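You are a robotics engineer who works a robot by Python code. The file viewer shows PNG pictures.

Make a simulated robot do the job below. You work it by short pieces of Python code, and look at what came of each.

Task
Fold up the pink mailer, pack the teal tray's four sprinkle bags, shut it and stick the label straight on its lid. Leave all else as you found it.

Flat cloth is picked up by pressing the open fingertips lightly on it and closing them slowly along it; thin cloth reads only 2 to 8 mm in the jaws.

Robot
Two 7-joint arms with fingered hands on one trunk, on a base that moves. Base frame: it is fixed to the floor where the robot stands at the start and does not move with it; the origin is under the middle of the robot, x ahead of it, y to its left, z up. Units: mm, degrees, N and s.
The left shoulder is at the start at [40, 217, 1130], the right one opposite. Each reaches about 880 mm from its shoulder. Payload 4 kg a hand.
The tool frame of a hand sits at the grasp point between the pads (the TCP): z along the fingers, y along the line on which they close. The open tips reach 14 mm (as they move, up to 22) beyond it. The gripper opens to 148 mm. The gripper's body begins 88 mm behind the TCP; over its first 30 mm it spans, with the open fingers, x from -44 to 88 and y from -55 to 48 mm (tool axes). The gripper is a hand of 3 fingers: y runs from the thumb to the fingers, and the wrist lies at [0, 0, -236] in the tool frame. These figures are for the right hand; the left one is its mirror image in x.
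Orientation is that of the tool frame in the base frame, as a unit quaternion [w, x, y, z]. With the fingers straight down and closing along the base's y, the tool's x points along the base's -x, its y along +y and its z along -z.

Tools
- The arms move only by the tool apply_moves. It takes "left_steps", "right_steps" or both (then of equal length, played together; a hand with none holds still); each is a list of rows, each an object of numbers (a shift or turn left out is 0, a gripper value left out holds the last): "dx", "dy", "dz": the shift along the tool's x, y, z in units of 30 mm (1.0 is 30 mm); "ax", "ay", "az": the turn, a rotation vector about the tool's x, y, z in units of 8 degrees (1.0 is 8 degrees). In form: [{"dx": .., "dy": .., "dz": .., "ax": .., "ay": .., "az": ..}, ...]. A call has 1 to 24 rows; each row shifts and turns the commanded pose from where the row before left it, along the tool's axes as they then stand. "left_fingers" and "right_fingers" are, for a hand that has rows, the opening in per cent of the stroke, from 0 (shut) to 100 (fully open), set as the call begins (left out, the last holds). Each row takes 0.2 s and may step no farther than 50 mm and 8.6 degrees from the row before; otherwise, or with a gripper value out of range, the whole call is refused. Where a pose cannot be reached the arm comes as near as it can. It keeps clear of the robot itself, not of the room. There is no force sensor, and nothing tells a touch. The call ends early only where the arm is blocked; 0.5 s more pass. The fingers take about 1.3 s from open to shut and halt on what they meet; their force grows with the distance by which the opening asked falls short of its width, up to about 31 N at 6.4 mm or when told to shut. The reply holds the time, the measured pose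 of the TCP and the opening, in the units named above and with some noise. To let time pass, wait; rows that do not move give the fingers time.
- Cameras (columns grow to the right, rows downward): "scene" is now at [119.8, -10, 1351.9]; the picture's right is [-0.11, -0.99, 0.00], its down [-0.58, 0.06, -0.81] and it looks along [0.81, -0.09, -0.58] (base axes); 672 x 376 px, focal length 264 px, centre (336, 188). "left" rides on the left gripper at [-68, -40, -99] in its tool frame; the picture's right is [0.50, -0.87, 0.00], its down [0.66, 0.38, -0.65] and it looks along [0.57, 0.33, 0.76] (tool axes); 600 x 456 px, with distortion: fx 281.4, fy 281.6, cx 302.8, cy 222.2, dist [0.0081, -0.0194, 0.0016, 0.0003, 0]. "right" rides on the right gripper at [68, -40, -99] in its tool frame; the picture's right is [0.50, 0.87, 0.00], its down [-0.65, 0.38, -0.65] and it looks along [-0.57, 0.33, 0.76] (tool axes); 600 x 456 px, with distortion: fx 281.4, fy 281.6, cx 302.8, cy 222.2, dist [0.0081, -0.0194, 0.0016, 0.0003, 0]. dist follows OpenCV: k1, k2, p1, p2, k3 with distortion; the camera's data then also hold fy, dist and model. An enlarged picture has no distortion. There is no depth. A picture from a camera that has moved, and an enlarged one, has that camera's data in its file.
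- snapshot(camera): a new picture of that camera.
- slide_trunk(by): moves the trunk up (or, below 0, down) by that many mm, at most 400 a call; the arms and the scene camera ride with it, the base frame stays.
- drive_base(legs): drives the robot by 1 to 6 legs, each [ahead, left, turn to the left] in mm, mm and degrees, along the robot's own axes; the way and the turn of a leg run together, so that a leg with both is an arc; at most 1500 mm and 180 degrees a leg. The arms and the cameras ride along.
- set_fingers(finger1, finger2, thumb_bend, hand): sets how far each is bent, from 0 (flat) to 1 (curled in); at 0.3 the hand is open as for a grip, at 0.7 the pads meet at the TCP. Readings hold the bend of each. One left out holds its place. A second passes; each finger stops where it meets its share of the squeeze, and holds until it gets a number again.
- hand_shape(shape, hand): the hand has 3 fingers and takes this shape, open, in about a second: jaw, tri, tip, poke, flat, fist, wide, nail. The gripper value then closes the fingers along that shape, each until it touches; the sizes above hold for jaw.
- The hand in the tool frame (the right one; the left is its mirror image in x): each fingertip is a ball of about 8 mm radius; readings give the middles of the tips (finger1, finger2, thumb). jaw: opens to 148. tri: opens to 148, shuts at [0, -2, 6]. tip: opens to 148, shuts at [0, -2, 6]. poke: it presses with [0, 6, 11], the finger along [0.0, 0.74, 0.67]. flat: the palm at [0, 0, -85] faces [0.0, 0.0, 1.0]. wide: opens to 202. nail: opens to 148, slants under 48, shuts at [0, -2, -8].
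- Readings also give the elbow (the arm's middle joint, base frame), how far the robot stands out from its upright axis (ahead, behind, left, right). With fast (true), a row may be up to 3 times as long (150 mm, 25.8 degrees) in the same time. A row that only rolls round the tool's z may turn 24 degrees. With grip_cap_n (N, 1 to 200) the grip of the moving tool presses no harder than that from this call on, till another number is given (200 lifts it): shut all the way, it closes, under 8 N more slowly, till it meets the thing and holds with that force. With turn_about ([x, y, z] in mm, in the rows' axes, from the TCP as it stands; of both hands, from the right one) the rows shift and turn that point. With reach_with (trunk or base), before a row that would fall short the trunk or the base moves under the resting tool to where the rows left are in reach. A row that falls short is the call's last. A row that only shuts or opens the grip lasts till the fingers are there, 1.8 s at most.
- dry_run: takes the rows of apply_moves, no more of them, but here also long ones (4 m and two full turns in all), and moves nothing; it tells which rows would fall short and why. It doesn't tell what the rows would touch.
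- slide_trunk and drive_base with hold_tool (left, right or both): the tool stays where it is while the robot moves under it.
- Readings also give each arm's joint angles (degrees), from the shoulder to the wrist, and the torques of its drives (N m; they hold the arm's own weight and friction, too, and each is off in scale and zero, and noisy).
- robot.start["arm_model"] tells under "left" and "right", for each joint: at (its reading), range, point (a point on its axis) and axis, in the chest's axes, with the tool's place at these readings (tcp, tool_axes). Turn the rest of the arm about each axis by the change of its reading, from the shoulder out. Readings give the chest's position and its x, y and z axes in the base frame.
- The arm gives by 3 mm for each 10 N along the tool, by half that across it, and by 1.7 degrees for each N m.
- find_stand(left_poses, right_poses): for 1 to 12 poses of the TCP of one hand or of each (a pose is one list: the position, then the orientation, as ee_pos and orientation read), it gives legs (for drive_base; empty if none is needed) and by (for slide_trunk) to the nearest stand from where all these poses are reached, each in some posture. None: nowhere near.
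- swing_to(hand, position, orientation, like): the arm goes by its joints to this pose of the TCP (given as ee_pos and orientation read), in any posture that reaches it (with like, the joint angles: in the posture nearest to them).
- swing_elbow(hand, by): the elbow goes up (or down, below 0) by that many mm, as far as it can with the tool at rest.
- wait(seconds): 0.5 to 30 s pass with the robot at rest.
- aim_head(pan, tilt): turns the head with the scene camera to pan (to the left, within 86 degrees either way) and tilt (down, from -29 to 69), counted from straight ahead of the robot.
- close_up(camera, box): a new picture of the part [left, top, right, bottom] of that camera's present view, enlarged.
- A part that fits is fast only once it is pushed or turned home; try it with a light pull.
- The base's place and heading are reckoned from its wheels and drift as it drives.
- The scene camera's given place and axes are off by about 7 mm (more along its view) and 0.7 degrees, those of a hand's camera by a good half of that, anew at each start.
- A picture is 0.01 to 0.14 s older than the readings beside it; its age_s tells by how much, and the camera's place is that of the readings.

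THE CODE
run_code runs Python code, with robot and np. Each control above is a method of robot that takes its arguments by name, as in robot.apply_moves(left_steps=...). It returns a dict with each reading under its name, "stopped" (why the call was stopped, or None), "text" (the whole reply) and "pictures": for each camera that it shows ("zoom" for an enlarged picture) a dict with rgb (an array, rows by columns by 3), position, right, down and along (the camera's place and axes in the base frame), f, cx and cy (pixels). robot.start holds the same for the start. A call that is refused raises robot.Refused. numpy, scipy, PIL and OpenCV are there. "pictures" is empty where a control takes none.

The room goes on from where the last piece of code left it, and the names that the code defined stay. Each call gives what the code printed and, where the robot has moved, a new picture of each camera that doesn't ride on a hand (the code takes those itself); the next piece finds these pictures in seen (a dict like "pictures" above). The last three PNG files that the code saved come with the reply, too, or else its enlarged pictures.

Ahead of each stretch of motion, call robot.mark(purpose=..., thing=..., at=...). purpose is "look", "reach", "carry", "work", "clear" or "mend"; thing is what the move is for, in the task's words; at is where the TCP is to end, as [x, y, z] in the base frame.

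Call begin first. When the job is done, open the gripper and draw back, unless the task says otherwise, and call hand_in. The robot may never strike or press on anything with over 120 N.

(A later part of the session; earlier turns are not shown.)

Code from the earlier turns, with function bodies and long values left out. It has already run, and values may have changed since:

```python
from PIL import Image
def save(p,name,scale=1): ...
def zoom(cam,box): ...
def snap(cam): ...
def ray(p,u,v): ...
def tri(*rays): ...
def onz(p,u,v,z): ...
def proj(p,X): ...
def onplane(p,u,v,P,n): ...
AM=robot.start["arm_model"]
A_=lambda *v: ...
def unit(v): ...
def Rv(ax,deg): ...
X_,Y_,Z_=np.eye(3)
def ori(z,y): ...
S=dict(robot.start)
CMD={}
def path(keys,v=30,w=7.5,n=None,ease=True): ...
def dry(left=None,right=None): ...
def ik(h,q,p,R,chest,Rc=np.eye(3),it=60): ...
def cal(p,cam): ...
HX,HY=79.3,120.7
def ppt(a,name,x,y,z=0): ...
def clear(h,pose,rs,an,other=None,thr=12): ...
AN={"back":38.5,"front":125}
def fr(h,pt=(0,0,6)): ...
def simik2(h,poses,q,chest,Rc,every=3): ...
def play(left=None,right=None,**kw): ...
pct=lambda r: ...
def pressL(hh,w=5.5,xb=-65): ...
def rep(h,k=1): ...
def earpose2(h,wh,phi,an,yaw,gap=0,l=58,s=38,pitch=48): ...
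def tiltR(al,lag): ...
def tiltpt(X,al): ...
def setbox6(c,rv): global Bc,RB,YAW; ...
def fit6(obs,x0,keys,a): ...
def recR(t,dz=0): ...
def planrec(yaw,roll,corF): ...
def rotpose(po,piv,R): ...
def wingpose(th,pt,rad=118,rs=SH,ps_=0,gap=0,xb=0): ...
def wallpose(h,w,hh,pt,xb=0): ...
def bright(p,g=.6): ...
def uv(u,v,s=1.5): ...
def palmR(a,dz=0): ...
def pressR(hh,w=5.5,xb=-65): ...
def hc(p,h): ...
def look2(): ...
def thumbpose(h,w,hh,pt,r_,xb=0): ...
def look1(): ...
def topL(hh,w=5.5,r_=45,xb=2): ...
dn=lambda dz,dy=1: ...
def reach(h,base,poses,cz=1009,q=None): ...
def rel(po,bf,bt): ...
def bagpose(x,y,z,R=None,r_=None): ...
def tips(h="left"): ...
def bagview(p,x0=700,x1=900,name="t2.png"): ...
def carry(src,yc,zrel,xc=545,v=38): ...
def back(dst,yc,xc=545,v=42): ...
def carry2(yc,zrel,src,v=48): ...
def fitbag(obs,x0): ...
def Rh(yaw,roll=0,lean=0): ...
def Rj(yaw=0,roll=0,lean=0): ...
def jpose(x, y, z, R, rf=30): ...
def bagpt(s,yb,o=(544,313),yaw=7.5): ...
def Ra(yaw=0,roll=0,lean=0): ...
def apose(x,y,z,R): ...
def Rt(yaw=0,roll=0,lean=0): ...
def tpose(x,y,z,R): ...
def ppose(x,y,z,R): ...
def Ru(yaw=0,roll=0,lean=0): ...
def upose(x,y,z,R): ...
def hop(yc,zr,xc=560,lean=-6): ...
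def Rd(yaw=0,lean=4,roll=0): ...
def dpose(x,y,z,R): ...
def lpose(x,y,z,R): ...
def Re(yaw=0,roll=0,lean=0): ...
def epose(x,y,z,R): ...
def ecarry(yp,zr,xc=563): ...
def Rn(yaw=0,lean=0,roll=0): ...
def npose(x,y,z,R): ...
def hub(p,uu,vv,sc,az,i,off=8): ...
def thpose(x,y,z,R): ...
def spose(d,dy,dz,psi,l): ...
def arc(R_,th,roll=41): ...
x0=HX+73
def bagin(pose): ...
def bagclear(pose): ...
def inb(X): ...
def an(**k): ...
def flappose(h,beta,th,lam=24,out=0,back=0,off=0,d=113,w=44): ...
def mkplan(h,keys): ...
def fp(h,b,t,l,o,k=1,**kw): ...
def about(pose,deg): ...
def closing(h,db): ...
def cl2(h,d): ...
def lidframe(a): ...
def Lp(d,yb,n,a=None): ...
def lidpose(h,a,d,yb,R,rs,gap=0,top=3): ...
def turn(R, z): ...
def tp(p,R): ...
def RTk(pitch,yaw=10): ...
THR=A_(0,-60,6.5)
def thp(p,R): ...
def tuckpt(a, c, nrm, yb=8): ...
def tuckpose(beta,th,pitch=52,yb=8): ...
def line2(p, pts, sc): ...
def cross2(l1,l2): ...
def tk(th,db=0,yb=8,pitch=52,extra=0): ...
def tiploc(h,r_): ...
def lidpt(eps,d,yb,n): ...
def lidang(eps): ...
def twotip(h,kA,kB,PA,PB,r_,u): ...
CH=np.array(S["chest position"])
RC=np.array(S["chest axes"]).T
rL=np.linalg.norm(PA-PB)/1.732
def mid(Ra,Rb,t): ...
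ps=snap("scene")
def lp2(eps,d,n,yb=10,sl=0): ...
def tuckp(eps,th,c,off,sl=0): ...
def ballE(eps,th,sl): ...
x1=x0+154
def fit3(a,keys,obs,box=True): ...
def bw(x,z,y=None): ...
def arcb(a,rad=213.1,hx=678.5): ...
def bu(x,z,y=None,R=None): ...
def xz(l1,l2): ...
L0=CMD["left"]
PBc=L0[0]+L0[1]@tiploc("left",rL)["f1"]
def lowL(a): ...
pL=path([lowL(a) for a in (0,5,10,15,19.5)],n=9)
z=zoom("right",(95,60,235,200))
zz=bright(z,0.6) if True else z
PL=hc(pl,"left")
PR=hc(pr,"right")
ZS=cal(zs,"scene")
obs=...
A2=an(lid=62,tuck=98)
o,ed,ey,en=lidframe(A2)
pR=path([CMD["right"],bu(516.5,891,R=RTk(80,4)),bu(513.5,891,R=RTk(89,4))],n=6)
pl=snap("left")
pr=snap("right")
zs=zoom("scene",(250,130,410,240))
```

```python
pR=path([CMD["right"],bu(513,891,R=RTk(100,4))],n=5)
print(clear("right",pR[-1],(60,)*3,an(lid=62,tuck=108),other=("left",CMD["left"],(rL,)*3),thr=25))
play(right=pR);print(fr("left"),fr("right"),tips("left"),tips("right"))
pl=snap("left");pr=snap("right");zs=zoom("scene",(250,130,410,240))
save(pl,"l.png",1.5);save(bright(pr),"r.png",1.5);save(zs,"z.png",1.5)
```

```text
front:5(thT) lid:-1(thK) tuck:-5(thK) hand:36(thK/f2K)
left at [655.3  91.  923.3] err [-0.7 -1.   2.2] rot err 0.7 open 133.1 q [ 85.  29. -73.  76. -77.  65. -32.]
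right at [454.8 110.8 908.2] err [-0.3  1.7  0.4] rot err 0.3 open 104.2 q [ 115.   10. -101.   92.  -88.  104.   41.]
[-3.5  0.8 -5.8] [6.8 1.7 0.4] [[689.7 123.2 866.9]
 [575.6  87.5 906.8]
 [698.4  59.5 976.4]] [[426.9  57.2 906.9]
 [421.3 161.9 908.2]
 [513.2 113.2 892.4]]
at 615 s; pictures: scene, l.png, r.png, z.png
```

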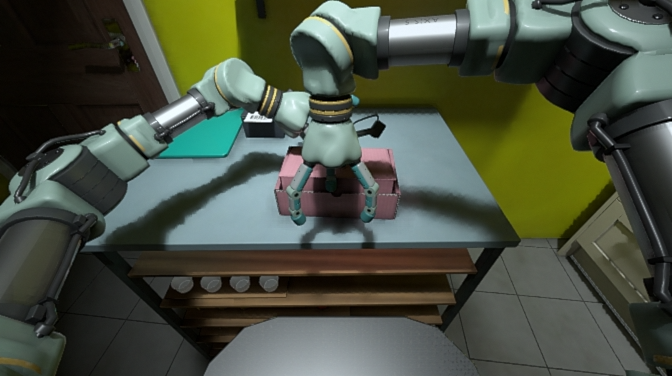

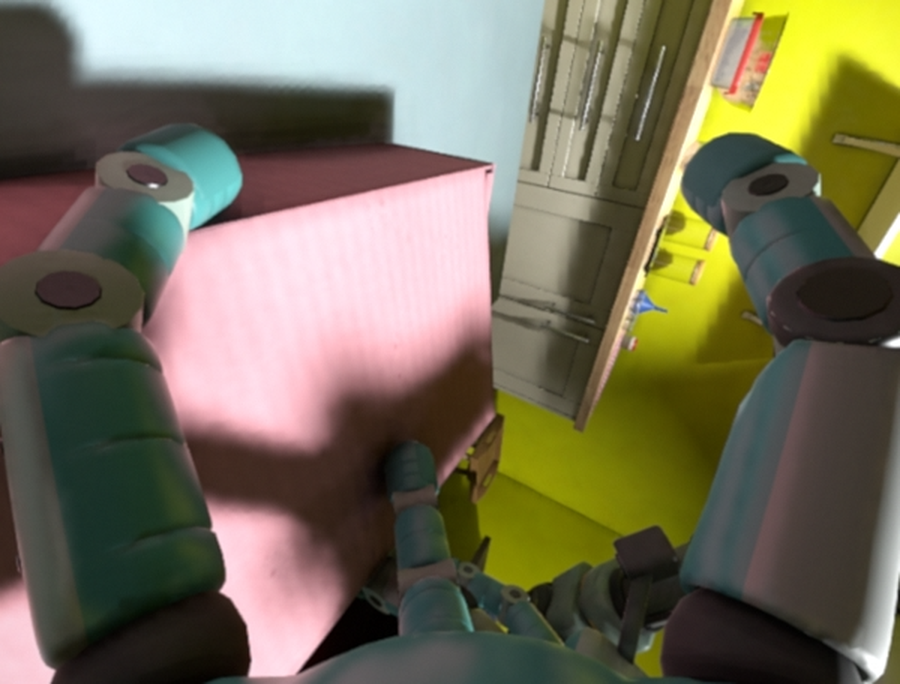

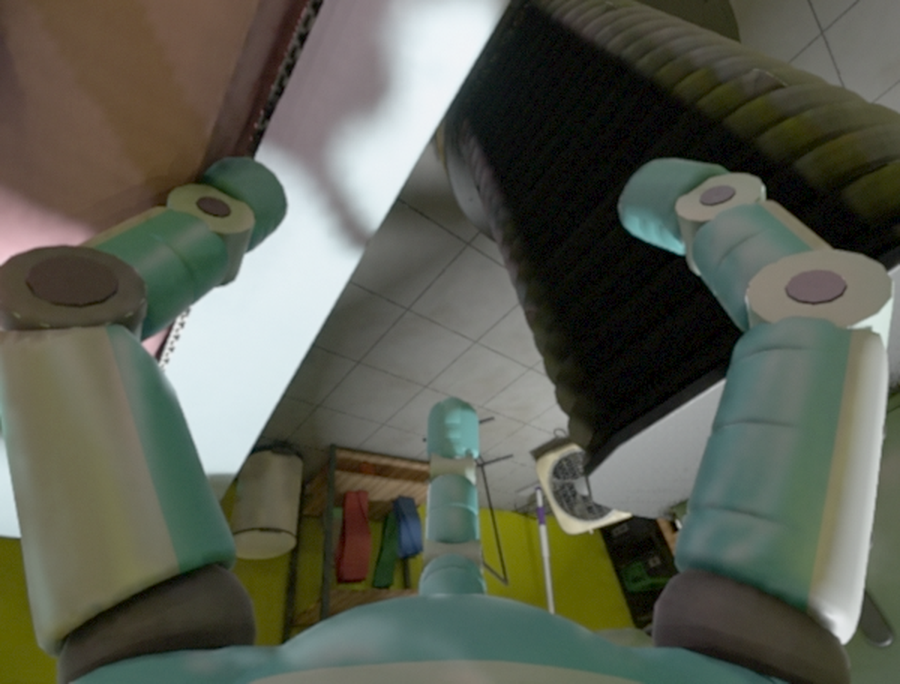

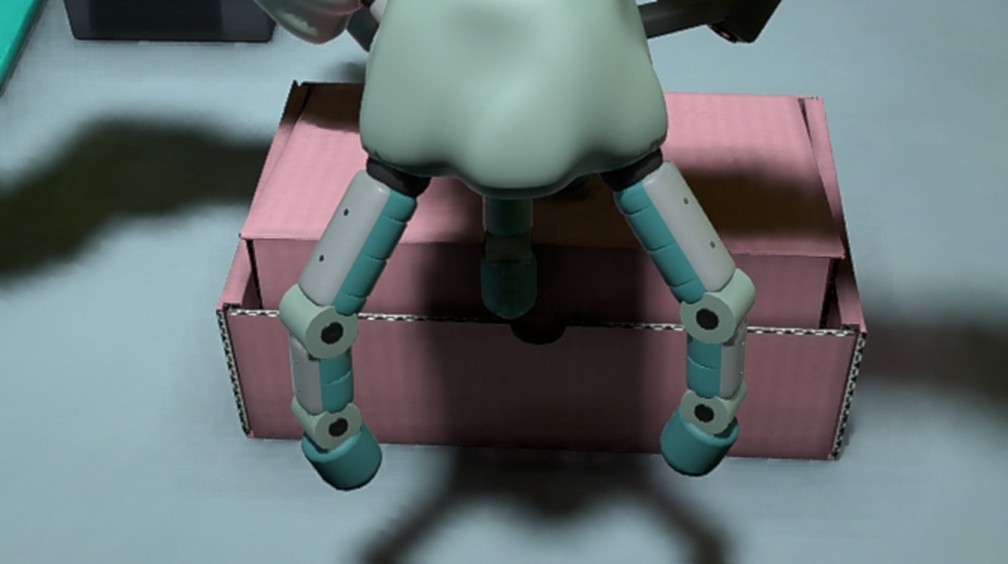

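```python
PL=hc(pl,"left");PR=hc(pr,"right");ZS=cal(zs,"scene")
obs=[(PL,1.5,.5,"back",HX,-120,-3,392,144),(PL,1.5,.5,"lid",x0,-111.5,-3,485,167),(PL,1.5,.5,"lid",x1,-111.5,-3,495,413),
(ZS,1.5,.8,"front",-HX,120,-3,250,436),(ZS,1.5,.8,"front",-HX,-120,-3,831,459),(ZS,1.5,.8,"front",-HX-73.5,120,-3,227,312),(ZS,1.5,.8,"front",-HX-73.5,-120,-3,855,336),(ZS,1.5,.8,"lid",x1,111.5,-3,240,237),(ZS,1.5,.8,"lid",x1,-111.5,-3,845,258),(ZS,1.5,.8,"lid",x0,-111.5,-3,800,98),(ZS,1.5,.8,"lid",x0,111.5,-3,313,83)]
A2=an(lid=79,tuck=95);fit3(A2,["lid","back","front"],obs);AN.update(A2)
o,ed,ey,en=lidframe(A2);print(o,np.degrees(np.arcsin(ed[2])))
print("crease",ppt(A2,"lid",x1,0,-3),"wall inner",ppt(A2,"front",-HX-73.5,0,0),S["left_fingertips"])
RP=RTk(86,4);yT=102
keys=[CMD["right"],bu(503,905,112,RTk(95,4)),bu(510,925,108,RTk(90,4)),bu(532,920,104,RP),bu(537,900,102,RP),bu(537,881,102,RP)]
pR=path(keys,v=14)
for p in pR: print((p[0]+p[1]@THR).round(0),clear("right",p,(60,)*3,AN,other=("left",CMD["left"],(rL,)*3),thr=15))
```

```text
{'lid': 74.5, 'back': 94.5, 'front': 88.5} [599.2  97.4 801. ] -3.5 [-5.4 -2.7  0.5  6.2 -1.4  3.7  2.9  1.3 -1.5  0.7 -1.5  0.4  2.1 -1.2 -1.   0.5  0.2 -0.5 -1.8 -4.1  3.9 -2.6]
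[672.6  92.9 873.8] 10.943328545690507
crease [522.3 102.  906. ] wall inner [518.1 102.3 874.5] [[-64.8, 34.2, 5.2], [59.3, 55.9, 1.6], [-0.3, -75.1, 5.3]]
[506. 113. 897.] front:13(thT) lid:1(thd) tuck:-0(thd)
[504. 111. 913.] lid:8(thT) tuck:7(thT)
[512. 107. 925.] lid:12(thT) tuck:12(thT)
[526. 105. 923.] lid:8(thT) tuck:9(thT) hand:33(thd/f2m)
[534. 103. 916.] lid:2(thT) tuck:8(thT) hand:26(thd/f2m)
[537. 102. 901.] lid:-11(thT) tuck:6(thT) hand:24(thm/f2m)
[537. 102. 888.] front:14(thT) lid:-10(thd) tuck:8(thT) hand:24(thK/f2m)
[537. 102. 881.] front:11(thT) lid:-7(thm) tuck:9(thT) hand:24(thK/f2m)
at 615 s; pictures: none, as the robot has not moved
```

```python
keys=[CMD["right"],bu(504,906,112,RTk(96,4)),bu(512,926,108,RTk(90,4)),bu(533,921,104,RP),bu(537,900,102,RP),bu(537,880,102,RP)]
pR=path(keys,v=12)
robot.mark(purpose="work",thing="pink mailer's lid (press it shut)",at=[float(v) for v in pR[-1][0]])
play(right=pR);print(fr("left"),fr("right"),tips("left"),tips("right"))
pl=snap("left");pr=snap("right");zs=zoom("scene",(250,130,410,240))
save(pl,"l.png",1.5);save(bright(pr),"r.png",1.5);save(zs,"z.png",1.5)
```

```text
left at [654.1  91.7 920.1] err [-1.9 -0.3 -1. ] rot err 0.4 open 132.5 q [ 84.  29. -73.  76. -77.  64. -32.]
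right at [477.3 102.6 882.8] err [0.6 1.2 0.5] rot err 0.3 open 105.3 q [ 116.   12. -103.  103.  -99.   93.   57.]
[ 0.9  0.7 -0.1] [ 1.1  1.3 -3.3] [[685.7 123.4 861.3]
 [580.6  75.6 918.6]
 [697.7  60.4 972.9]] [[448.7  50.  874.3]
 [446.6 154.8 874.9]
 [536.6 103.1 880.9]]
at 617 s; pictures: scene, l.png, r.png, z.png
```

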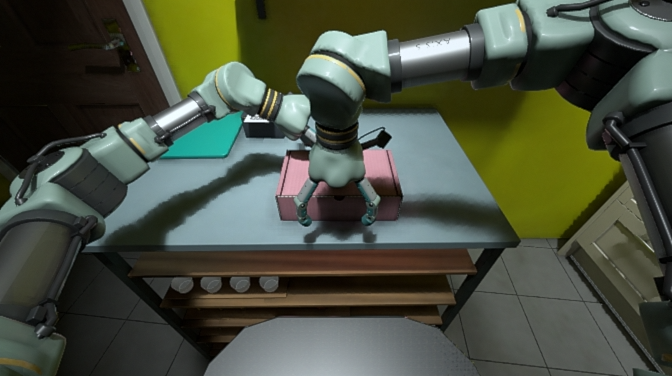

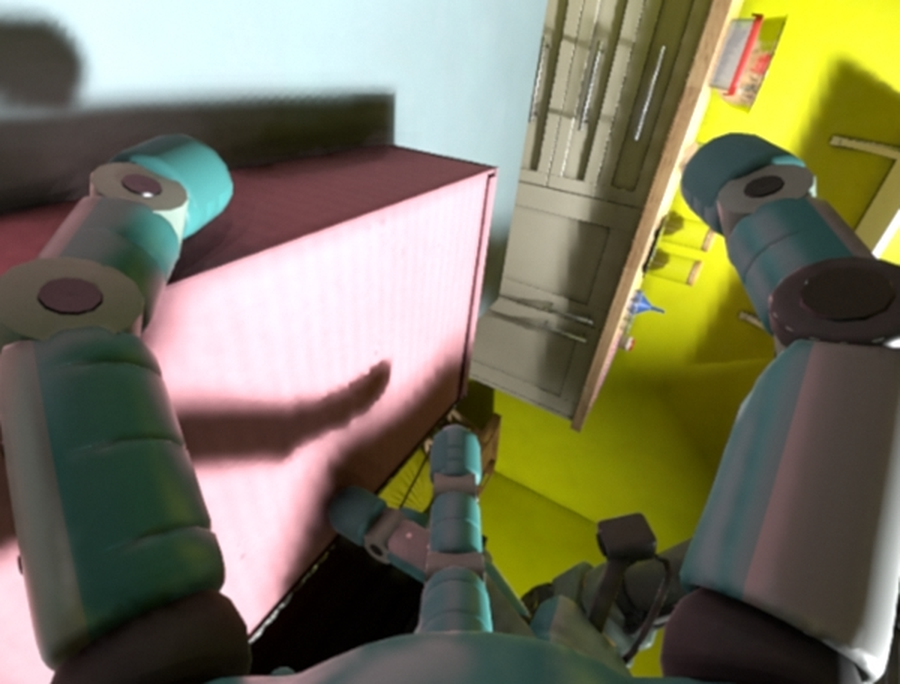

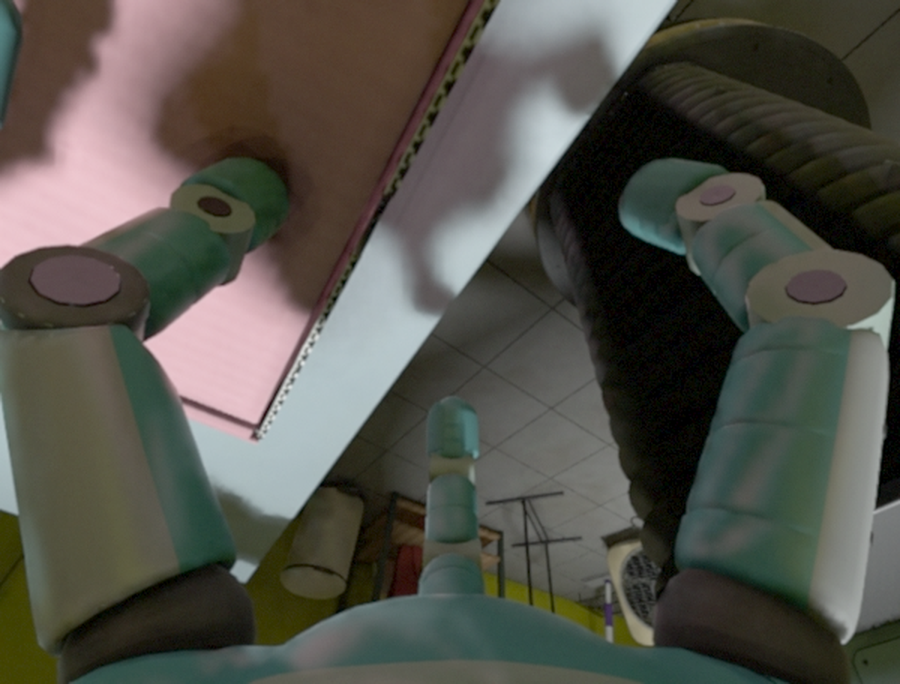

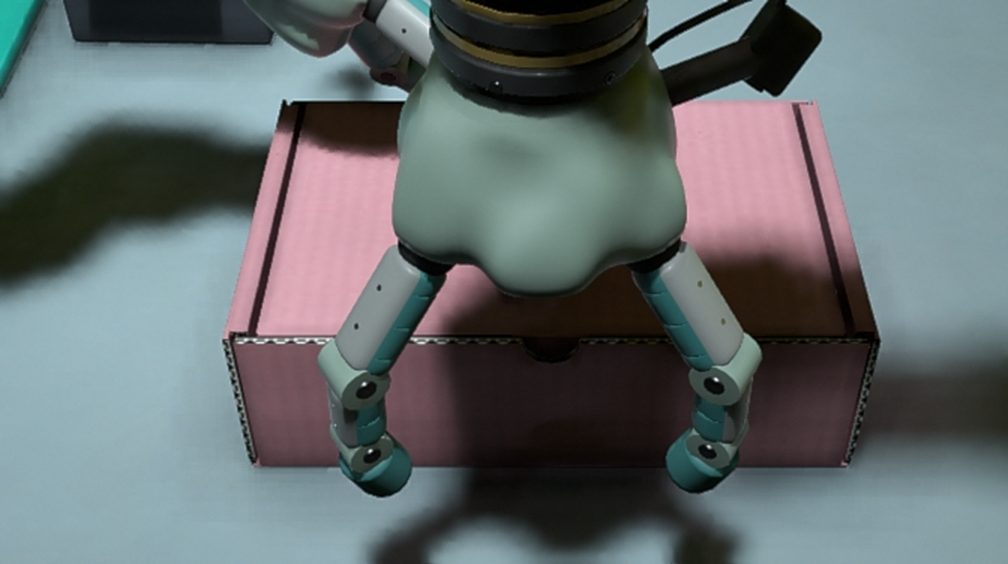

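```python
im=Image.fromarray(ps["rgb"][90:150,225:305]).resize((960,720),Image.BICUBIC);im.save("z.png")
z=zoom("scene",(225,90,305,150));save(z,"s.png",1.4)
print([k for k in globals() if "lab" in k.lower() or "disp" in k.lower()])
import glob,os
print(sorted(glob.glob("*.png")))
```

```text
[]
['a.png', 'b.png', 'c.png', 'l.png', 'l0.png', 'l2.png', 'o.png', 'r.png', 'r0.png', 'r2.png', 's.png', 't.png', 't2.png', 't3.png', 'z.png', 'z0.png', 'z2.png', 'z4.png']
at 617 s; pictures: z.png, s.png
```

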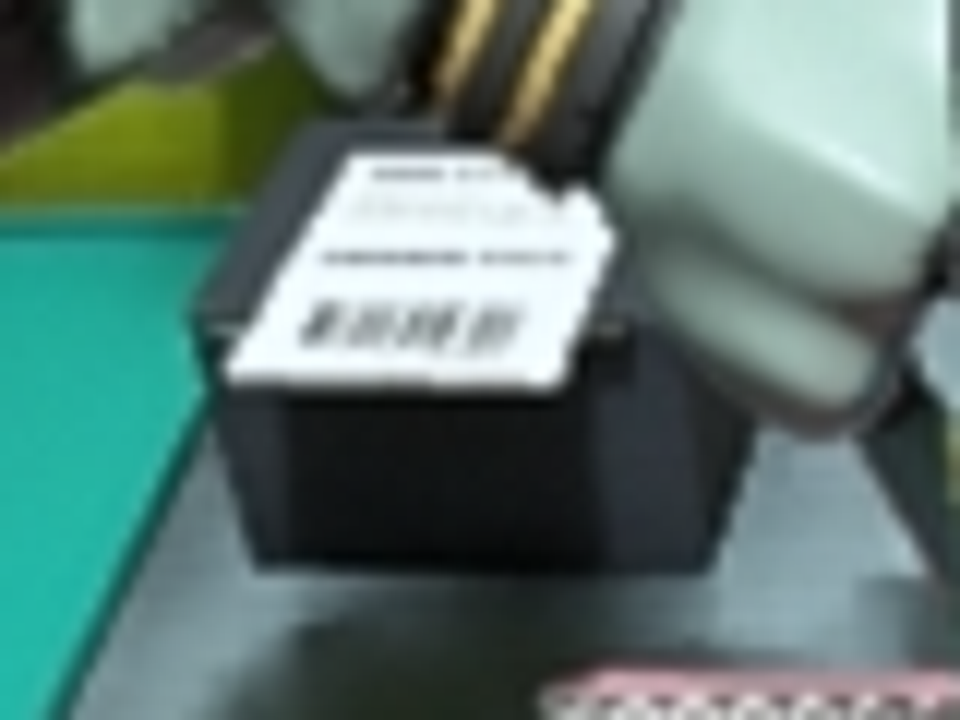

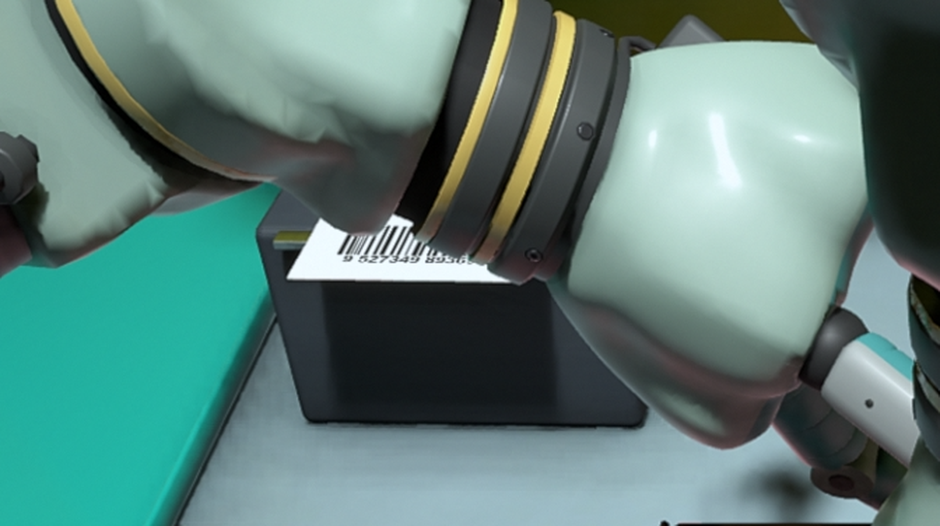

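```python
ZD=cal(z,"scene");PS=cal(ps,"scene")
bl=onz(ZD,*uv(306,422,1.4),799);br=onz(ZD,*uv(642,428,1.4),799);print("block bottom",bl,br)
nf=unit(np.cross(br-bl,Z_))
for nme,(u,v) in {"top front-left":(258,240),"bar left top":(277,232),"bar left bot":(275,245)}.items(): print(nme,onplane(ZD,*uv(u,v,1.4),bl,nf))
for zz in (875,885,895):
    print(zz,"label FL",onz(ZD,*uv(286,279,1.4),zz),"F",onz(ZD,*uv(490,282,1.4),zz))
    f=lambda u,v:onz(PS,225+u/12-.5,90+v/12-.5,zz)
    print("   old FL",f(222,382),"FR",f(562,388),"BL",f(350,153))
```

```text
block bottom [844.3 376.2 799. ] [839.  258.4 799. ]
top front-left [844.3 376.  867.9]
bar left top [844.  369.  870.9]
bar left bot [844.  370.8 866.2]
875 label FL [804.4 355.1 875. ] F [801.7 290.6 875. ]
   old FL [803.8 357.  875. ] FR [800.  278.6 875. ] BL [925.3 355.  875. ]
885 label FL [785.6 348.  885. ] F [783.  285.4 885. ]
   old FL [784.9 349.8 885. ] FR [781.2 273.6 885. ] BL [903.  347.9 885. ]
895 label FL [766.8 340.9 895. ] F [764.3 280.1 895. ]
   old FL [766.  342.6 895. ] FR [762.5 268.7 895. ] BL [880.7 340.7 895. ]
at 617 s; pictures: none, as the robot has not moved
```

```python
def RLb(pitch,yaw=0,roll=0):
    z=A_(np.cos(np.radians(pitch)),0,-np.sin(np.radians(pitch)));y=A_(-np.sin(np.radians(pitch)),0,-np.cos(np.radians(pitch)))
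    return Rv(Z_,yaw)@Rv(z,roll)@ori(z,y)
Lpre=(A_(752,321,897),RLb(15,-2.6))
R0=CMD["left"][1]
keys=[CMD["left"],(CMD["left"][0]+A_(8,22,45),mid(R0,Lpre[1],.08)),(A_(715,225,965),mid(R0,Lpre[1],.55)),Lpre]
pL=path(keys,v=30,w=7.5);AC=an(lid=90,back=90,tuck=90)
for i,p in enumerate(pL): print(i,p[0].round(0),clear("left",p,(max(30,rL-i*6),)*3,AC,other=("right",bu(537,900,102,RP),(60,)*3),thr=20))
q=simik2("left",pL,S["left_joint angles"],CH,RC)
pl2=[(A_(822,319,872),RLb(15,-2.6)),(A_(700,250,930),RLb(20)),(A_(545,95,900),RLb(24,-1))]
simik2("left",path([Lpre]+pl2),q,CH,RC);dry(left=pL+pl2)
```

```text
0 [658.  97. 938.] back:-2(f1T) lid:-1(f1T) hand:25(f2m/thK)
1 [663. 110. 965.] hand:36(f2d/thK)
2 [670. 128. 966.] 
3 [680. 150. 966.] 
4 [693. 176. 966.] 
5 [705. 202. 965.] 
6 [715. 226. 965.] 
7 [724. 248. 960.] 
8 [733. 269. 947.] 
9 [741. 290. 929.] 
10 [748. 311. 908.] 
11 [752. 321. 897.] 
0 [658.  97. 938.] [ 86.  29. -73.  75. -78.  65. -30.] e 0 0 elbow [410. 468. 997.] wrist [ 622.  297. 1059.]
3 [680. 150. 966.] [ 91.  38. -78.  88. -91.  52.  -6.] e 0 0 elbow [ 384.  516. 1023.] wrist [ 579.  326. 1086.]
6 [715. 226. 965.] [  95.   45.  -85.   98. -124.   45.   28.] e 0 0 elbow [ 356.  552. 1034.] wrist [ 544.  348. 1071.]
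9 [741. 290. 929.] [  87.   47.  -86.  104. -164.   57.   55.] e 10 4 elbow [351. 559. 998.] wrist [ 525.  341. 1009.]
10 [748. 311. 908.] [ 106.   42. -118.  104. -164.   57.   86.] e 48 17 elbow [ 359.  541. 1074.] wrist [522. 332. 986.]
11 [752. 321. 897.] [ 121.   27. -147.  105. -164.   60.  118.] e 63 25 elbow [ 375.  467. 1158.] wrist [518. 313. 974.]
0 [774. 321. 889.] [ 118.   26. -147.   99. -164.   56.  119.] e 60 24 elbow [ 385.  459. 1145.] wrist [541. 314. 964.]
1 [808. 320. 877.] [ 114.   23. -147.   89. -164.   50.  122.] e 55 23 elbow [ 400.  443. 1124.] wrist [578. 317. 948.]
2 [822. 319. 872.] [ 111.   23. -145.   84. -164.   47.  120.] e 51 22 elbow [ 406.  442. 1110.] wrist [593. 318. 943.]
3 [813. 314. 878.] [ 113.   23. -144.   87. -164.   48.  118.] e 46 19 elbow [ 402.  443. 1118.] wrist [585. 313. 952.]
4 [791. 302. 892.] [ 117.   22. -147.   93. -164.   52.  118.] e 43 17 elbow [ 395.  436. 1144.] wrist [564. 300. 969.]
5 [761. 286. 909.] [ 122.   21. -147.  101. -164.   57.  117.] e 37 15 elbow [ 384.  433. 1170.] wrist [536. 282. 990.]
6 [729. 269. 923.] [ 126.   20. -147.  108. -164.   62.  116.] e 30 12 elbow [ 373.  423. 1195.] wrist [ 505.  263. 1008.]
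7 [702. 251. 930.] [ 129.   17. -147.  113. -164.   66.  117.] e 25 10 elbow [ 366.  408. 1214.] wrist [ 479.  243. 1018.]
8 [680. 235. 930.] [ 131.   14. -147.  118. -164.   70.  119.] e 22 9 elbow [ 362.  390. 1226.] wrist [ 457.  226. 1020.]
9 [658. 216. 929.] [ 133.   11. -147.  121. -164.   73.  122.] e 19 8 elbow [ 358.  367. 1238.] wrist [ 436.  209. 1021.]
10 [636. 197. 928.] [ 135.    6. -147.  124. -164.   75.  125.] e 15 7 elbow [ 352.  339. 1249.] wrist [ 415.  191. 1020.]
11 [615. 176. 926.] [ 137.    1. -147.  127. -164.   77.  129.] e 11 5 elbow [ 345.  307. 1258.] wrist [ 395.  173. 1018.]
12 [594. 155. 921.] [ 138.   -4. -147.  129. -164.   77.  134.] e 5 2 elbow [ 335.  271. 1264.] wrist [ 376.  154. 1014.]
15 [545.  95. 900.] [ 141.  -18. -143.  130. -158.   78.  143.] e 0 0 elbow [ 306.  183. 1261.] wrist [330.  99. 996.]
left hand would fall short: row 15 (row 15: the arm would meet the other arm; short by 117.0 mm and 3.0 degrees; another posture of the arm reaches the last pose; with reach_with the robot looks for a place from which the rows are in reach)
left fingertips at the last pose, as now bent (base frame): [[534.0, 159.0, 863.0], [532.0, 30.0, 863.0], [578.0, 94.0, 965.0]]
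at 617 s; pictures: scene
```

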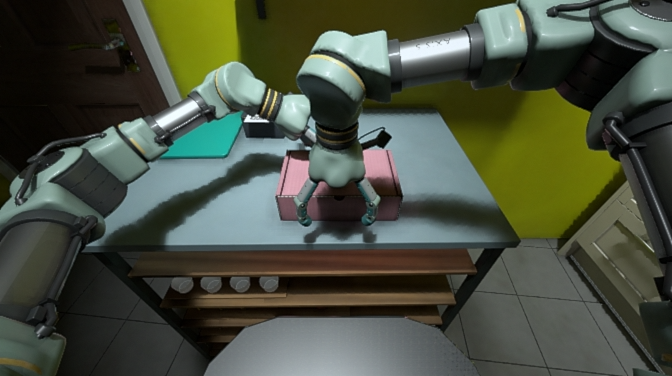

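```python
print(np.array(AM["left"]["range"]).round(0).tolist())
def RLab(hy,hp,tilt=0,ly=0): return Rv(Z_,ly)@Rv(Y_,tilt)@RLb(hp,hy)
for hy in (-15,-25,-35,-45):
  for hp in (8,):
    Rg=RLab(hy,hp,0,-2.6);G=A_(822,325,872)
    pre=(G-75*Rg[:,2]+A_(0,0,12),Rg)
    keys=[CMD["left"],(CMD["left"][0]+A_(8,22,45),mid(R0,Rg,.08)),(A_(715,245,965),mid(R0,Rg,.55)),pre,(G,Rg),(A_(700,250,940),RLab(hy,hp,8)),(A_(545,100,900),RLab(hy,hp,16,-1))]
    q=S["left_joint angles"];out=[]
    for a_,b_ in zip(keys[:-1],keys[1:]):
        for p in path([a_,b_],ease=False): q,e1,e2,pts=ik("left",q,p[0],p[1],CH,RC)
        out.append("%s e%.0f wz%.0f"%(q.round(0).astype(int).tolist(),e1,pts[5][2]))
    print(hy,hp);print("\n".join("   "+s for s in out[2:]))
```

```text
[[-66.0, 170.0], [-23.0, 147.0], [-147.0, 147.0], [2.0, 144.0], [-164.0, 164.0], [-164.0, 164.0], [-172.0, 172.0]]
-15 8
   [50, 45, -43, 98, -164, 38, 27] e0 wz927
   [60, 38, -55, 78, -162, 26, 33] e0 wz905
   [92, 47, -92, 115, -164, 63, 64] e38 wz1011
   [140, -10, -147, 137, -164, 78, 147] e54 wz1001
-25 8
   [63, 53, -63, 89, -130, 16, 16] e0 wz927
   [74, 42, -80, 71, -115, 4, 13] e0 wz905
   [62, 44, -50, 111, -161, 59, 26] e0 wz1002
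   [129, 12, -136, 140, -164, 79, 122] e85 wz1007
-35 8
   [60, 49, -52, 76, -71, 29, -55] e0 wz927
   [63, 36, -51, 59, -71, 32, -66] e0 wz905
   [72, 50, -66, 105, -138, 36, 26] e0 wz999
   [81, 39, -83, 136, -164, 72, 60] e43 wz991
-45 8
   [63, 44, -48, 58, -63, 53, -84] e0 wz927
   [68, 31, -48, 41, -64, 55, -92] e0 wz905
   [79, 52, -76, 97, -96, 23, -6] e0 wz995
   [65, 40, -65, 132, -162, 61, 42] e0 wz977
at 617 s; pictures: none, as the robot has not moved
```

```python
Rg=RLab(-44,12,0,-2.6);G=A_(819,335,872)
Lpre=(G-70*Rg[:,2]+A_(0,0,2),Rg)
keys=[CMD["left"],(CMD["left"][0]+A_(10,22,42),mid(R0,Rg,.08)),(A_(712,250,955),mid(R0,Rg,.6)),Lpre]
pL=path(keys,v=34,w=7.5)
pR=[bu(537,877,102,RP)]*2+path([bu(537,877,102,RP),bu(537,915,100,RP)],n=4)
for i,p in enumerate(pL): print(i,p[0].round(0),clear("left",p,(max(22,rL-i*8),)*3,AC,other=("right",pR[min(i,5)],(60,)*3),thr=20))
q=simik2("left",pL,S["left_joint angles"],CH,RC);r=dry(left=pL,right=pR)
assert "every row is in reach" in r["text"]
robot.mark(purpose="reach",thing="label (right thumb presses the lid home and lifts)",at=[float(v) for v in Lpre[0]])
play(left=pL,right=pR,lf=pct(22));print(fr("left"),fr("right"),tips("left"),tips("right"))
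pl=snap("left");pr=snap("right");zs=zoom("scene",(230,90,410,240))
save(pl,"l.png",1.5);save(bright(pr),"r.png",1.5);save(zs,"z.png",1.5)
```

```text
0 [659.  98. 940.] back:1(f1T) lid:1(f1T) hand:28(f2d/thK)
1 [666. 114. 963.] 
2 [675. 138. 963.] 
3 [685. 168. 961.] 
4 [696. 203. 959.] 
5 [707. 236. 956.] 
6 [718. 265. 953.] 
7 [729. 293. 944.] 
8 [741. 320. 932.] 
9 [753. 346. 916.] 
10 [766. 372. 898.] 
11 [772. 385. 889.] 
0 [659.  98. 940.] [ 86.  29. -73.  74. -77.  66. -32.] e 0 0 elbow [411. 466. 997.] wrist [ 626.  299. 1059.]
3 [685. 168. 961.] [ 86.  37. -70.  78. -79.  60. -34.] e 0 0 elbow [385. 514. 995.] wrist [ 610.  365. 1067.]
6 [718. 265. 953.] [ 79.  46. -65.  78. -77.  53. -45.] e 0 0 elbow [349. 557. 969.] wrist [ 599.  451. 1035.]
9 [753. 346. 916.] [ 70.  47. -57.  68. -70.  51. -65.] e 0 0 elbow [334. 565. 933.] wrist [607. 521. 977.]
11 [772. 385. 889.] [ 65.  45. -51.  59. -65.  52. -79.] e 0 0 elbow [335. 557. 912.] wrist [614. 552. 937.]
every row is in reach
left fingertips at the last pose, as now bent (base frame): [[816.0, 429.0, 851.0], [722.0, 341.0, 850.0], [785.0, 368.0, 960.0]]
right fingertips at the last pose, as now bent (base frame): [[448.0, 47.0, 909.0], [447.0, 151.0, 909.0], [538.0, 100.0, 915.0]]
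left at [770.5 382.6 888.2] err [-1.5 -2.1 -0.4] rot err 0.5 open 28.2 q [ 65.  46. -50.  61. -66.  52. -78.]
right at [477.8 101.6 916.5] err [ 1.1  2.2 -0.8] rot err 0.2 open 104.0 q [ 119.   13. -102.  101.  -96.   96.   53.]
[ 1.7  0.3 -0.9] [0.  1.6 1.3] [[786.  392.1 875.8]
 [760.1 367.5 876.3]
 [778.2 373.5 907.8]] [[449.   49.1 908. ]
 [447.2 153.9 909. ]
 [537.1 101.9 914.2]]
at 620 s; pictures: scene, l.png, r.png, z.png
```

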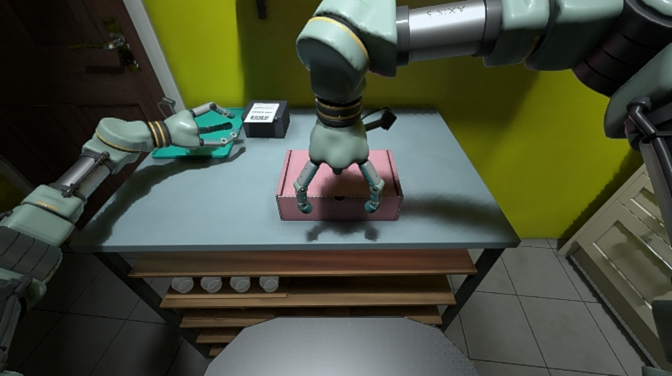

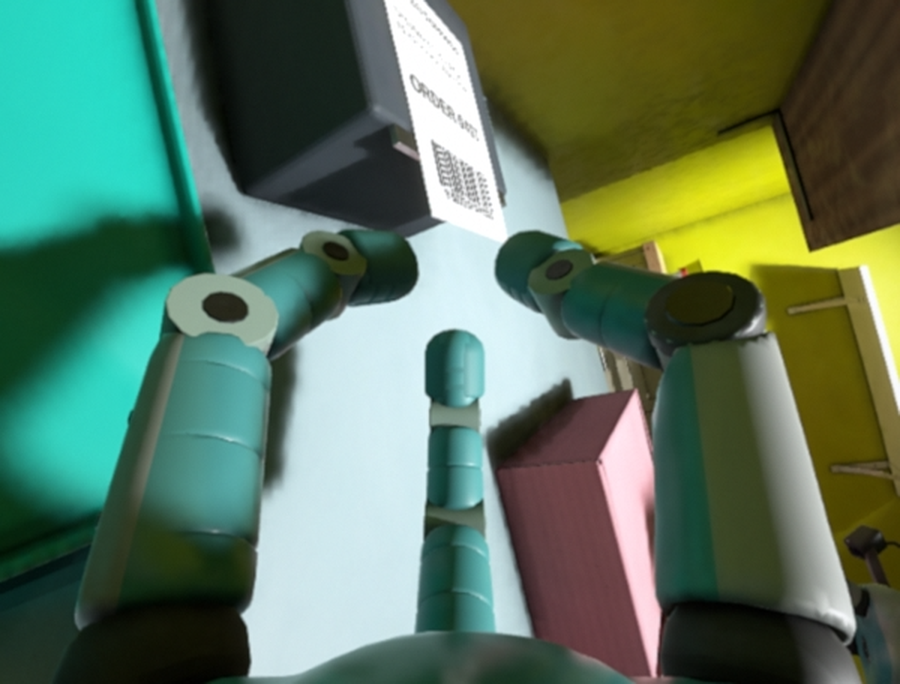

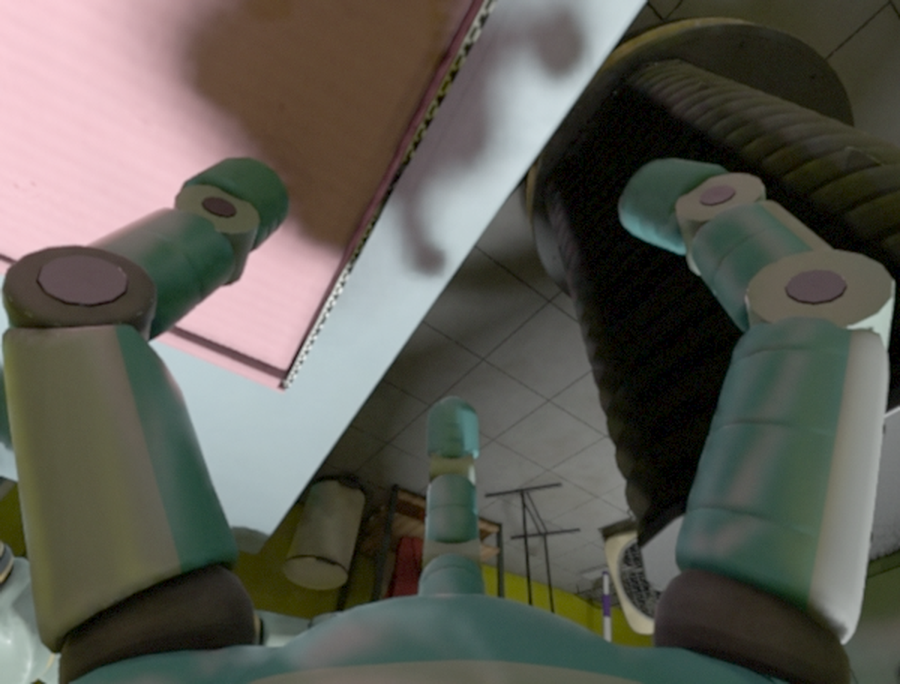

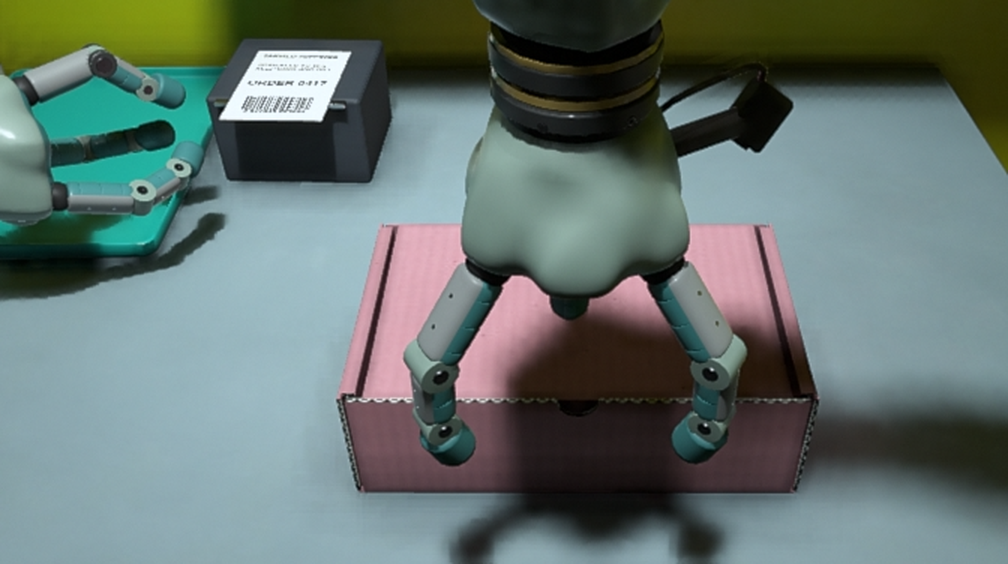

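```python
zd=zoom("scene",(235,92,300,140));save(zd,"z.png",1.5)
zl=zoom("left",(220,0,380,180));save(zl,"l.png",1.5);print(zl["rgb"].shape)
```

```text
(453, 600, 3)
at 620 s; pictures: z.png, l.png
```

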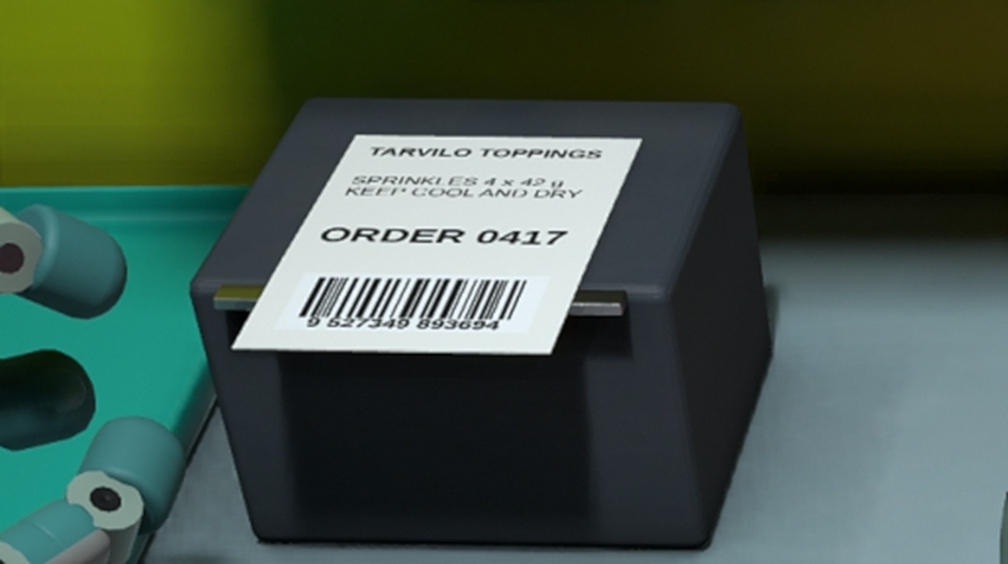

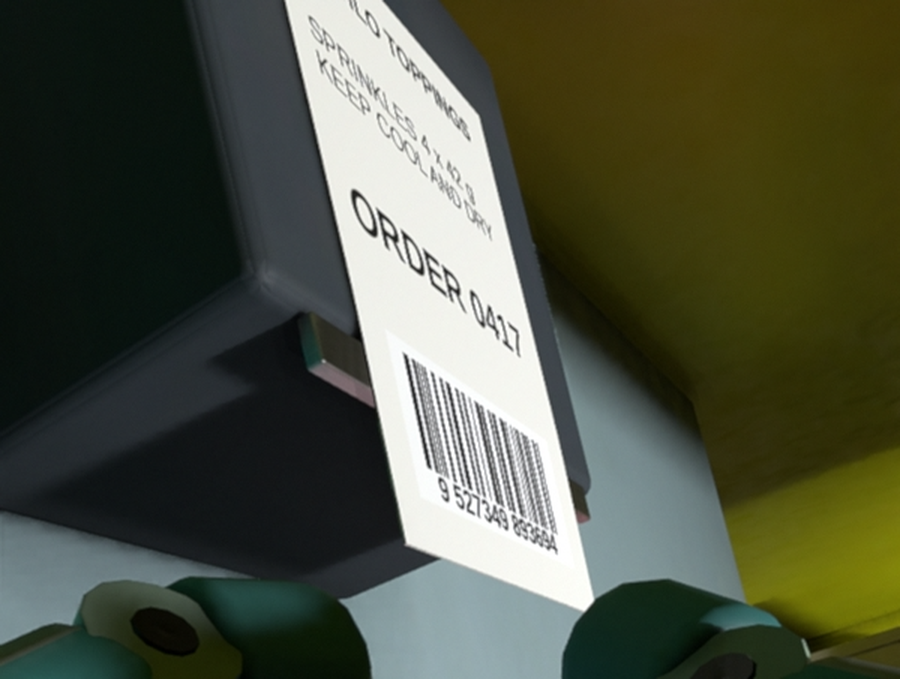

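```python
ZD=cal(zd,"scene");ZL=hc(zl,"left")
def T2(a,b): return tri(ray(ZD,*uv(*a)),ray(ZL,*uv(*b)))
for nme,a,b in (("FL",(231,348),(406,545)),("FR",(551,354),(594,614)),("BR",(642,139),(479,113)),("bar L front top",(215,298),(322,360)),("block top FL",(194,284),(254,274))): print(nme,T2(a,b))
for zz in (869,872):
    P4=np.array([onz(ZD,*uv(*a),zz) for a in ((231,348),(551,354),(642,139),(355,135))]);print(zz,P4,np.linalg.norm(P4-np.roll(P4,1,0),axis=1),np.degrees(np.arctan2(*(P4[2]+P4[3]-P4[0]-P4[1])[[1,0]])))
    P3=np.array([onz(ZL,*uv(*a),zz) for a in ((406,545),(594,614),(479,113),(286,0))]);print(P3)
```

```text
FL (array([811.1, 356.6, 873.6]), [1.715924106161469, 1.715924106161429])
FR (array([808.9, 280.9, 873.2]), [2.044096396780938, 2.0440963967812396])
BR (array([922.5, 277. , 874.7]), [2.3254252583534023, 2.325425258353591])
bar L front top (array([836.7, 367.1, 873.3]), [1.6750589795311734, 1.6750589795312243])
block top FL (array([847.3, 375.5, 871.3]), [1.3889756504986739, 1.388975650498323])
869 [[816.2 359.3 869. ]
 [812.5 282.4 869. ]
 [929.5 278.7 869. ]
 [932.8 355.5 869. ]] [116.7  76.9 117.1  76.9] -1.8179075892017655
[[816.3 344.8 869. ]
 [813.9 262.9 869. ]
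 [941.8 252.7 869. ]
 [914.  339.  869. ]]
872 [[810.6 357.1 872. ]
 [806.9 281.  872. ]
 [922.9 277.3 872. ]
 [926.2 353.5 872. ]] [115.7  76.3 116.1  76.2] -1.817907589201797
[[814.2 350.5 872. ]
 [811.9 271.8 872. ]
 [934.8 262.  872. ]
 [908.1 344.9 872. ]]
at 620 s; pictures: none, as the robot has not moved
```

```python
PINCH=A_(0,-3,6)
Rg=RLab(-44,12,0,-1.8);GP=A_(820.5,336,873.5)
def lp(P,R): return P-R@PINCH,R
pL=path([CMD["left"],lp(GP-A_(25,-27,-1.5),Rg),lp(GP,Rg)],v=14)
RV=RTk(90,-1);Rst=(A_(652,97,955),RV)
pR=path([CMD["right"],(A_(540,99,950),RTk(88,2)),Rst],v=32)
print(len(pL),len(pR));r=dry(left=pL,right=pR);assert "every row is in reach" in r["text"]
robot.mark(purpose="reach",thing="label",at=[float(v) for v in pL[-1][0]])
play(left=pL,right=pR,lf=pct(18),rf=pct(33),grip_cap_n=18);print(fr("left"),tips("left"),tips("right"))
pl=snap("left");zd=zoom("scene",(235,92,300,140));zs=zoom("scene",(250,130,410,240))
save(pl,"l.png",1.5);save(zd,"r.png",1.5);save(zs,"z.png",1.5)
```

```text
6 7
every row is in reach
left fingertips at the last pose, as now bent (base frame): [[830.0, 350.0, 859.0], [804.0, 325.0, 859.0], [821.0, 332.0, 892.0]]
right fingertips at the last pose, as now bent (base frame): [[619.0, 48.0, 948.0], [627.0, 151.0, 949.0], [712.0, 93.0, 948.0]]
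left at [815.  342.1 872.5] err [-1.   1.4  0.7] rot err 0.5 open 18.4 q [ 68.  36. -51.  50. -67.  50. -81.]
right at [655.2  98.3 954.3] err [ 3.2  1.3 -0.7] rot err 0.4 open 49.7 q [ 113.  -10. -118.   26.  -93.  120.   -4.]
[ 1.3  0.7 -0.9] [[829.2 349.7 861.9]
 [806.9 328.7 862. ]
 [820.6 336.1 889. ]] [[637.5  71.9 948.2]
 [640.8 127.1 947.9]
 [688.9  95.4 948.5]]
at 623 s; pictures: scene, l.png, r.png, z.png
```

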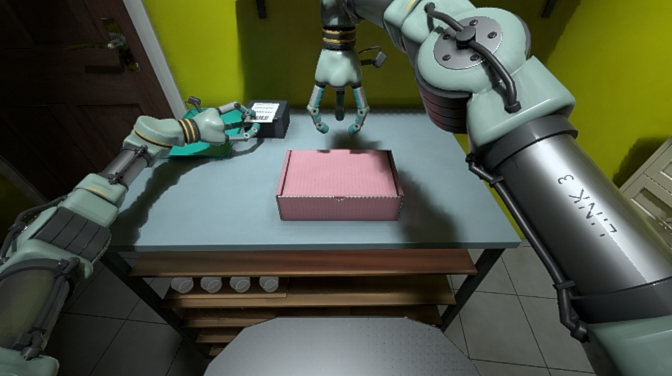

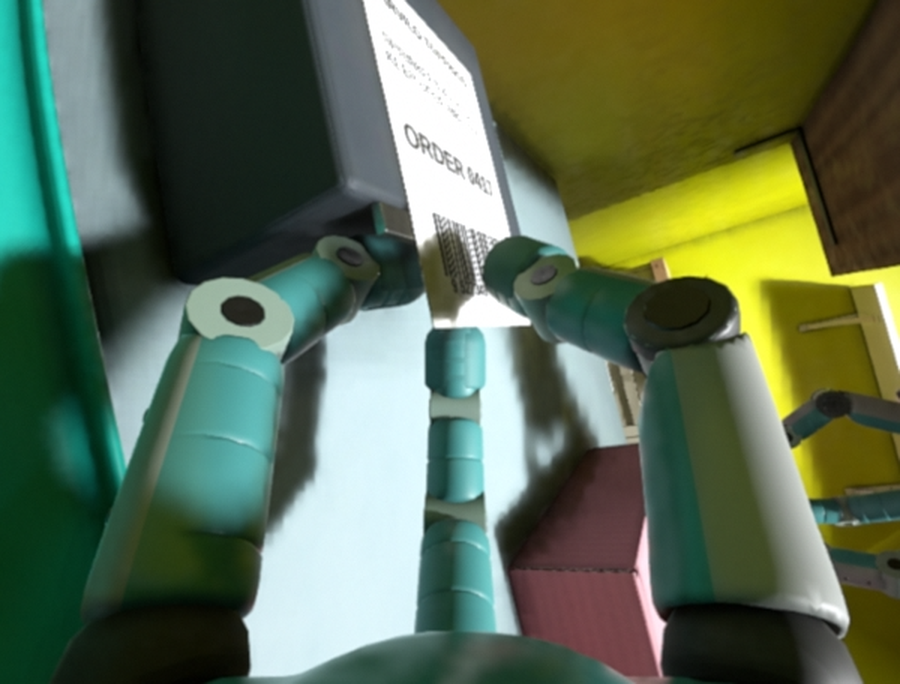

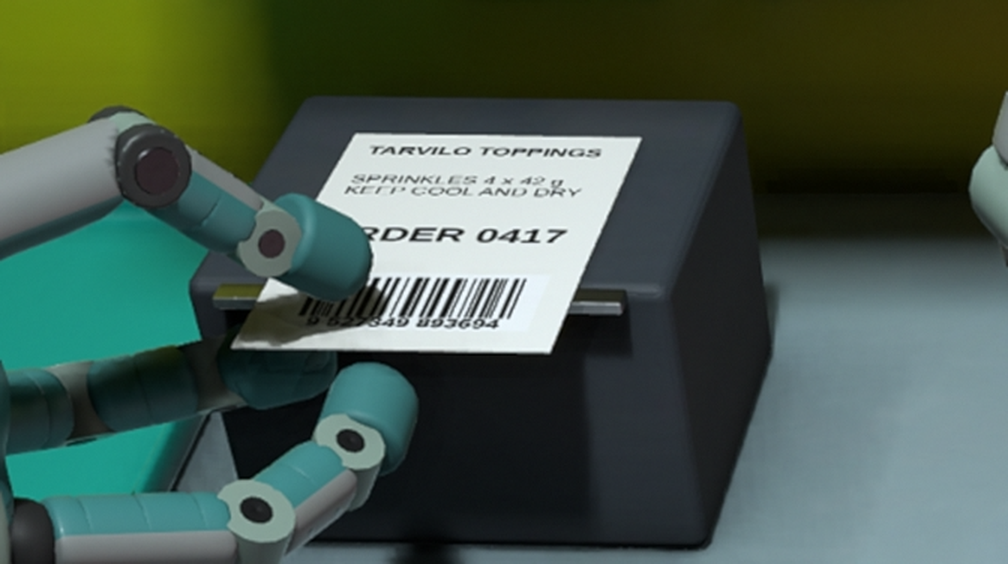

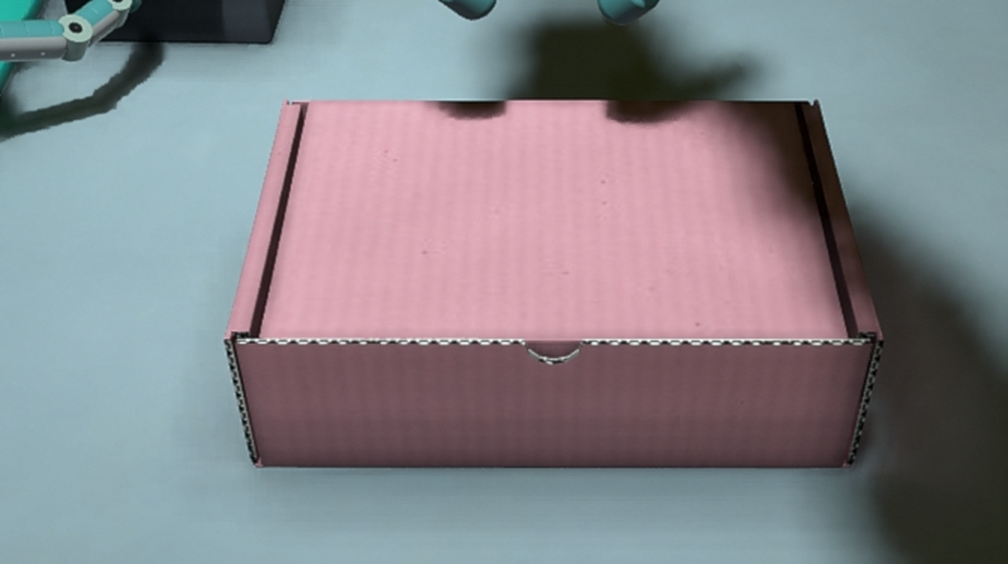

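```python
PL=hc(pl,"left");ZD=cal(zd,"scene");ZS=cal(zs,"scene")
print(tri(ray(PL,*uv(433,328)),ray(ZL,*uv(406,545))),tri(ray(PL,*uv(433,328)),ray(ZD,*uv(231,348))))
for zz in (871,873.5,876): print(onz(PL,*uv(433,328),zz),onz(PL,*uv(528,325),zz))
for t,u in zip(tips("left"),((275,365),(372,405),(328,245))): print(t,(proj(ZD,t)[0]+.5)*1.5)
Lc=np.array([onz(ZS,*uv(*a),875) for a in ((260,338),(848,338),(797,102),(309,101))]);print(Lc,Lc.mean(0),np.degrees(np.arctan2(*(Lc[2]+Lc[3]-Lc[0]-Lc[1])[[1,0]])),np.degrees(np.arctan2(*(Lc[0]+Lc[3]-Lc[1]-Lc[2])[[1,0]]))-90)
print(S["chest position"])
```

```text
(array([810.9, 359.8, 876.3]), [0.4844131979433764, 0.48441319794344573]) (array([810.8, 356.5, 872.7]), [1.0925108301087196, 1.0925108301087678])
[811.9 351.9 871. ] [809.1 272.5 871. ]
[811.4 356.  873.5] [808.8 279.9 873.5]
[811.  360.2 876. ] [808.5 287.3 876. ]
[829.2 349.7 861.9] [290.1 347.5]
[806.9 328.7 862. ] [356.4 392.2]
[820.6 336.1 889. ] [313.8 259.9]
[[509.5 207.7 875. ]
 [507.7 -12.7 875. ]
 [664.  -16.9 875. ]
 [666.9 207.8 875. ]] [587.   96.5 875. ] -0.7588485629246521 -0.612650397620385
[40.1, 102.3, 1010.2]
at 623 s; pictures: none, as the robot has not moved
```

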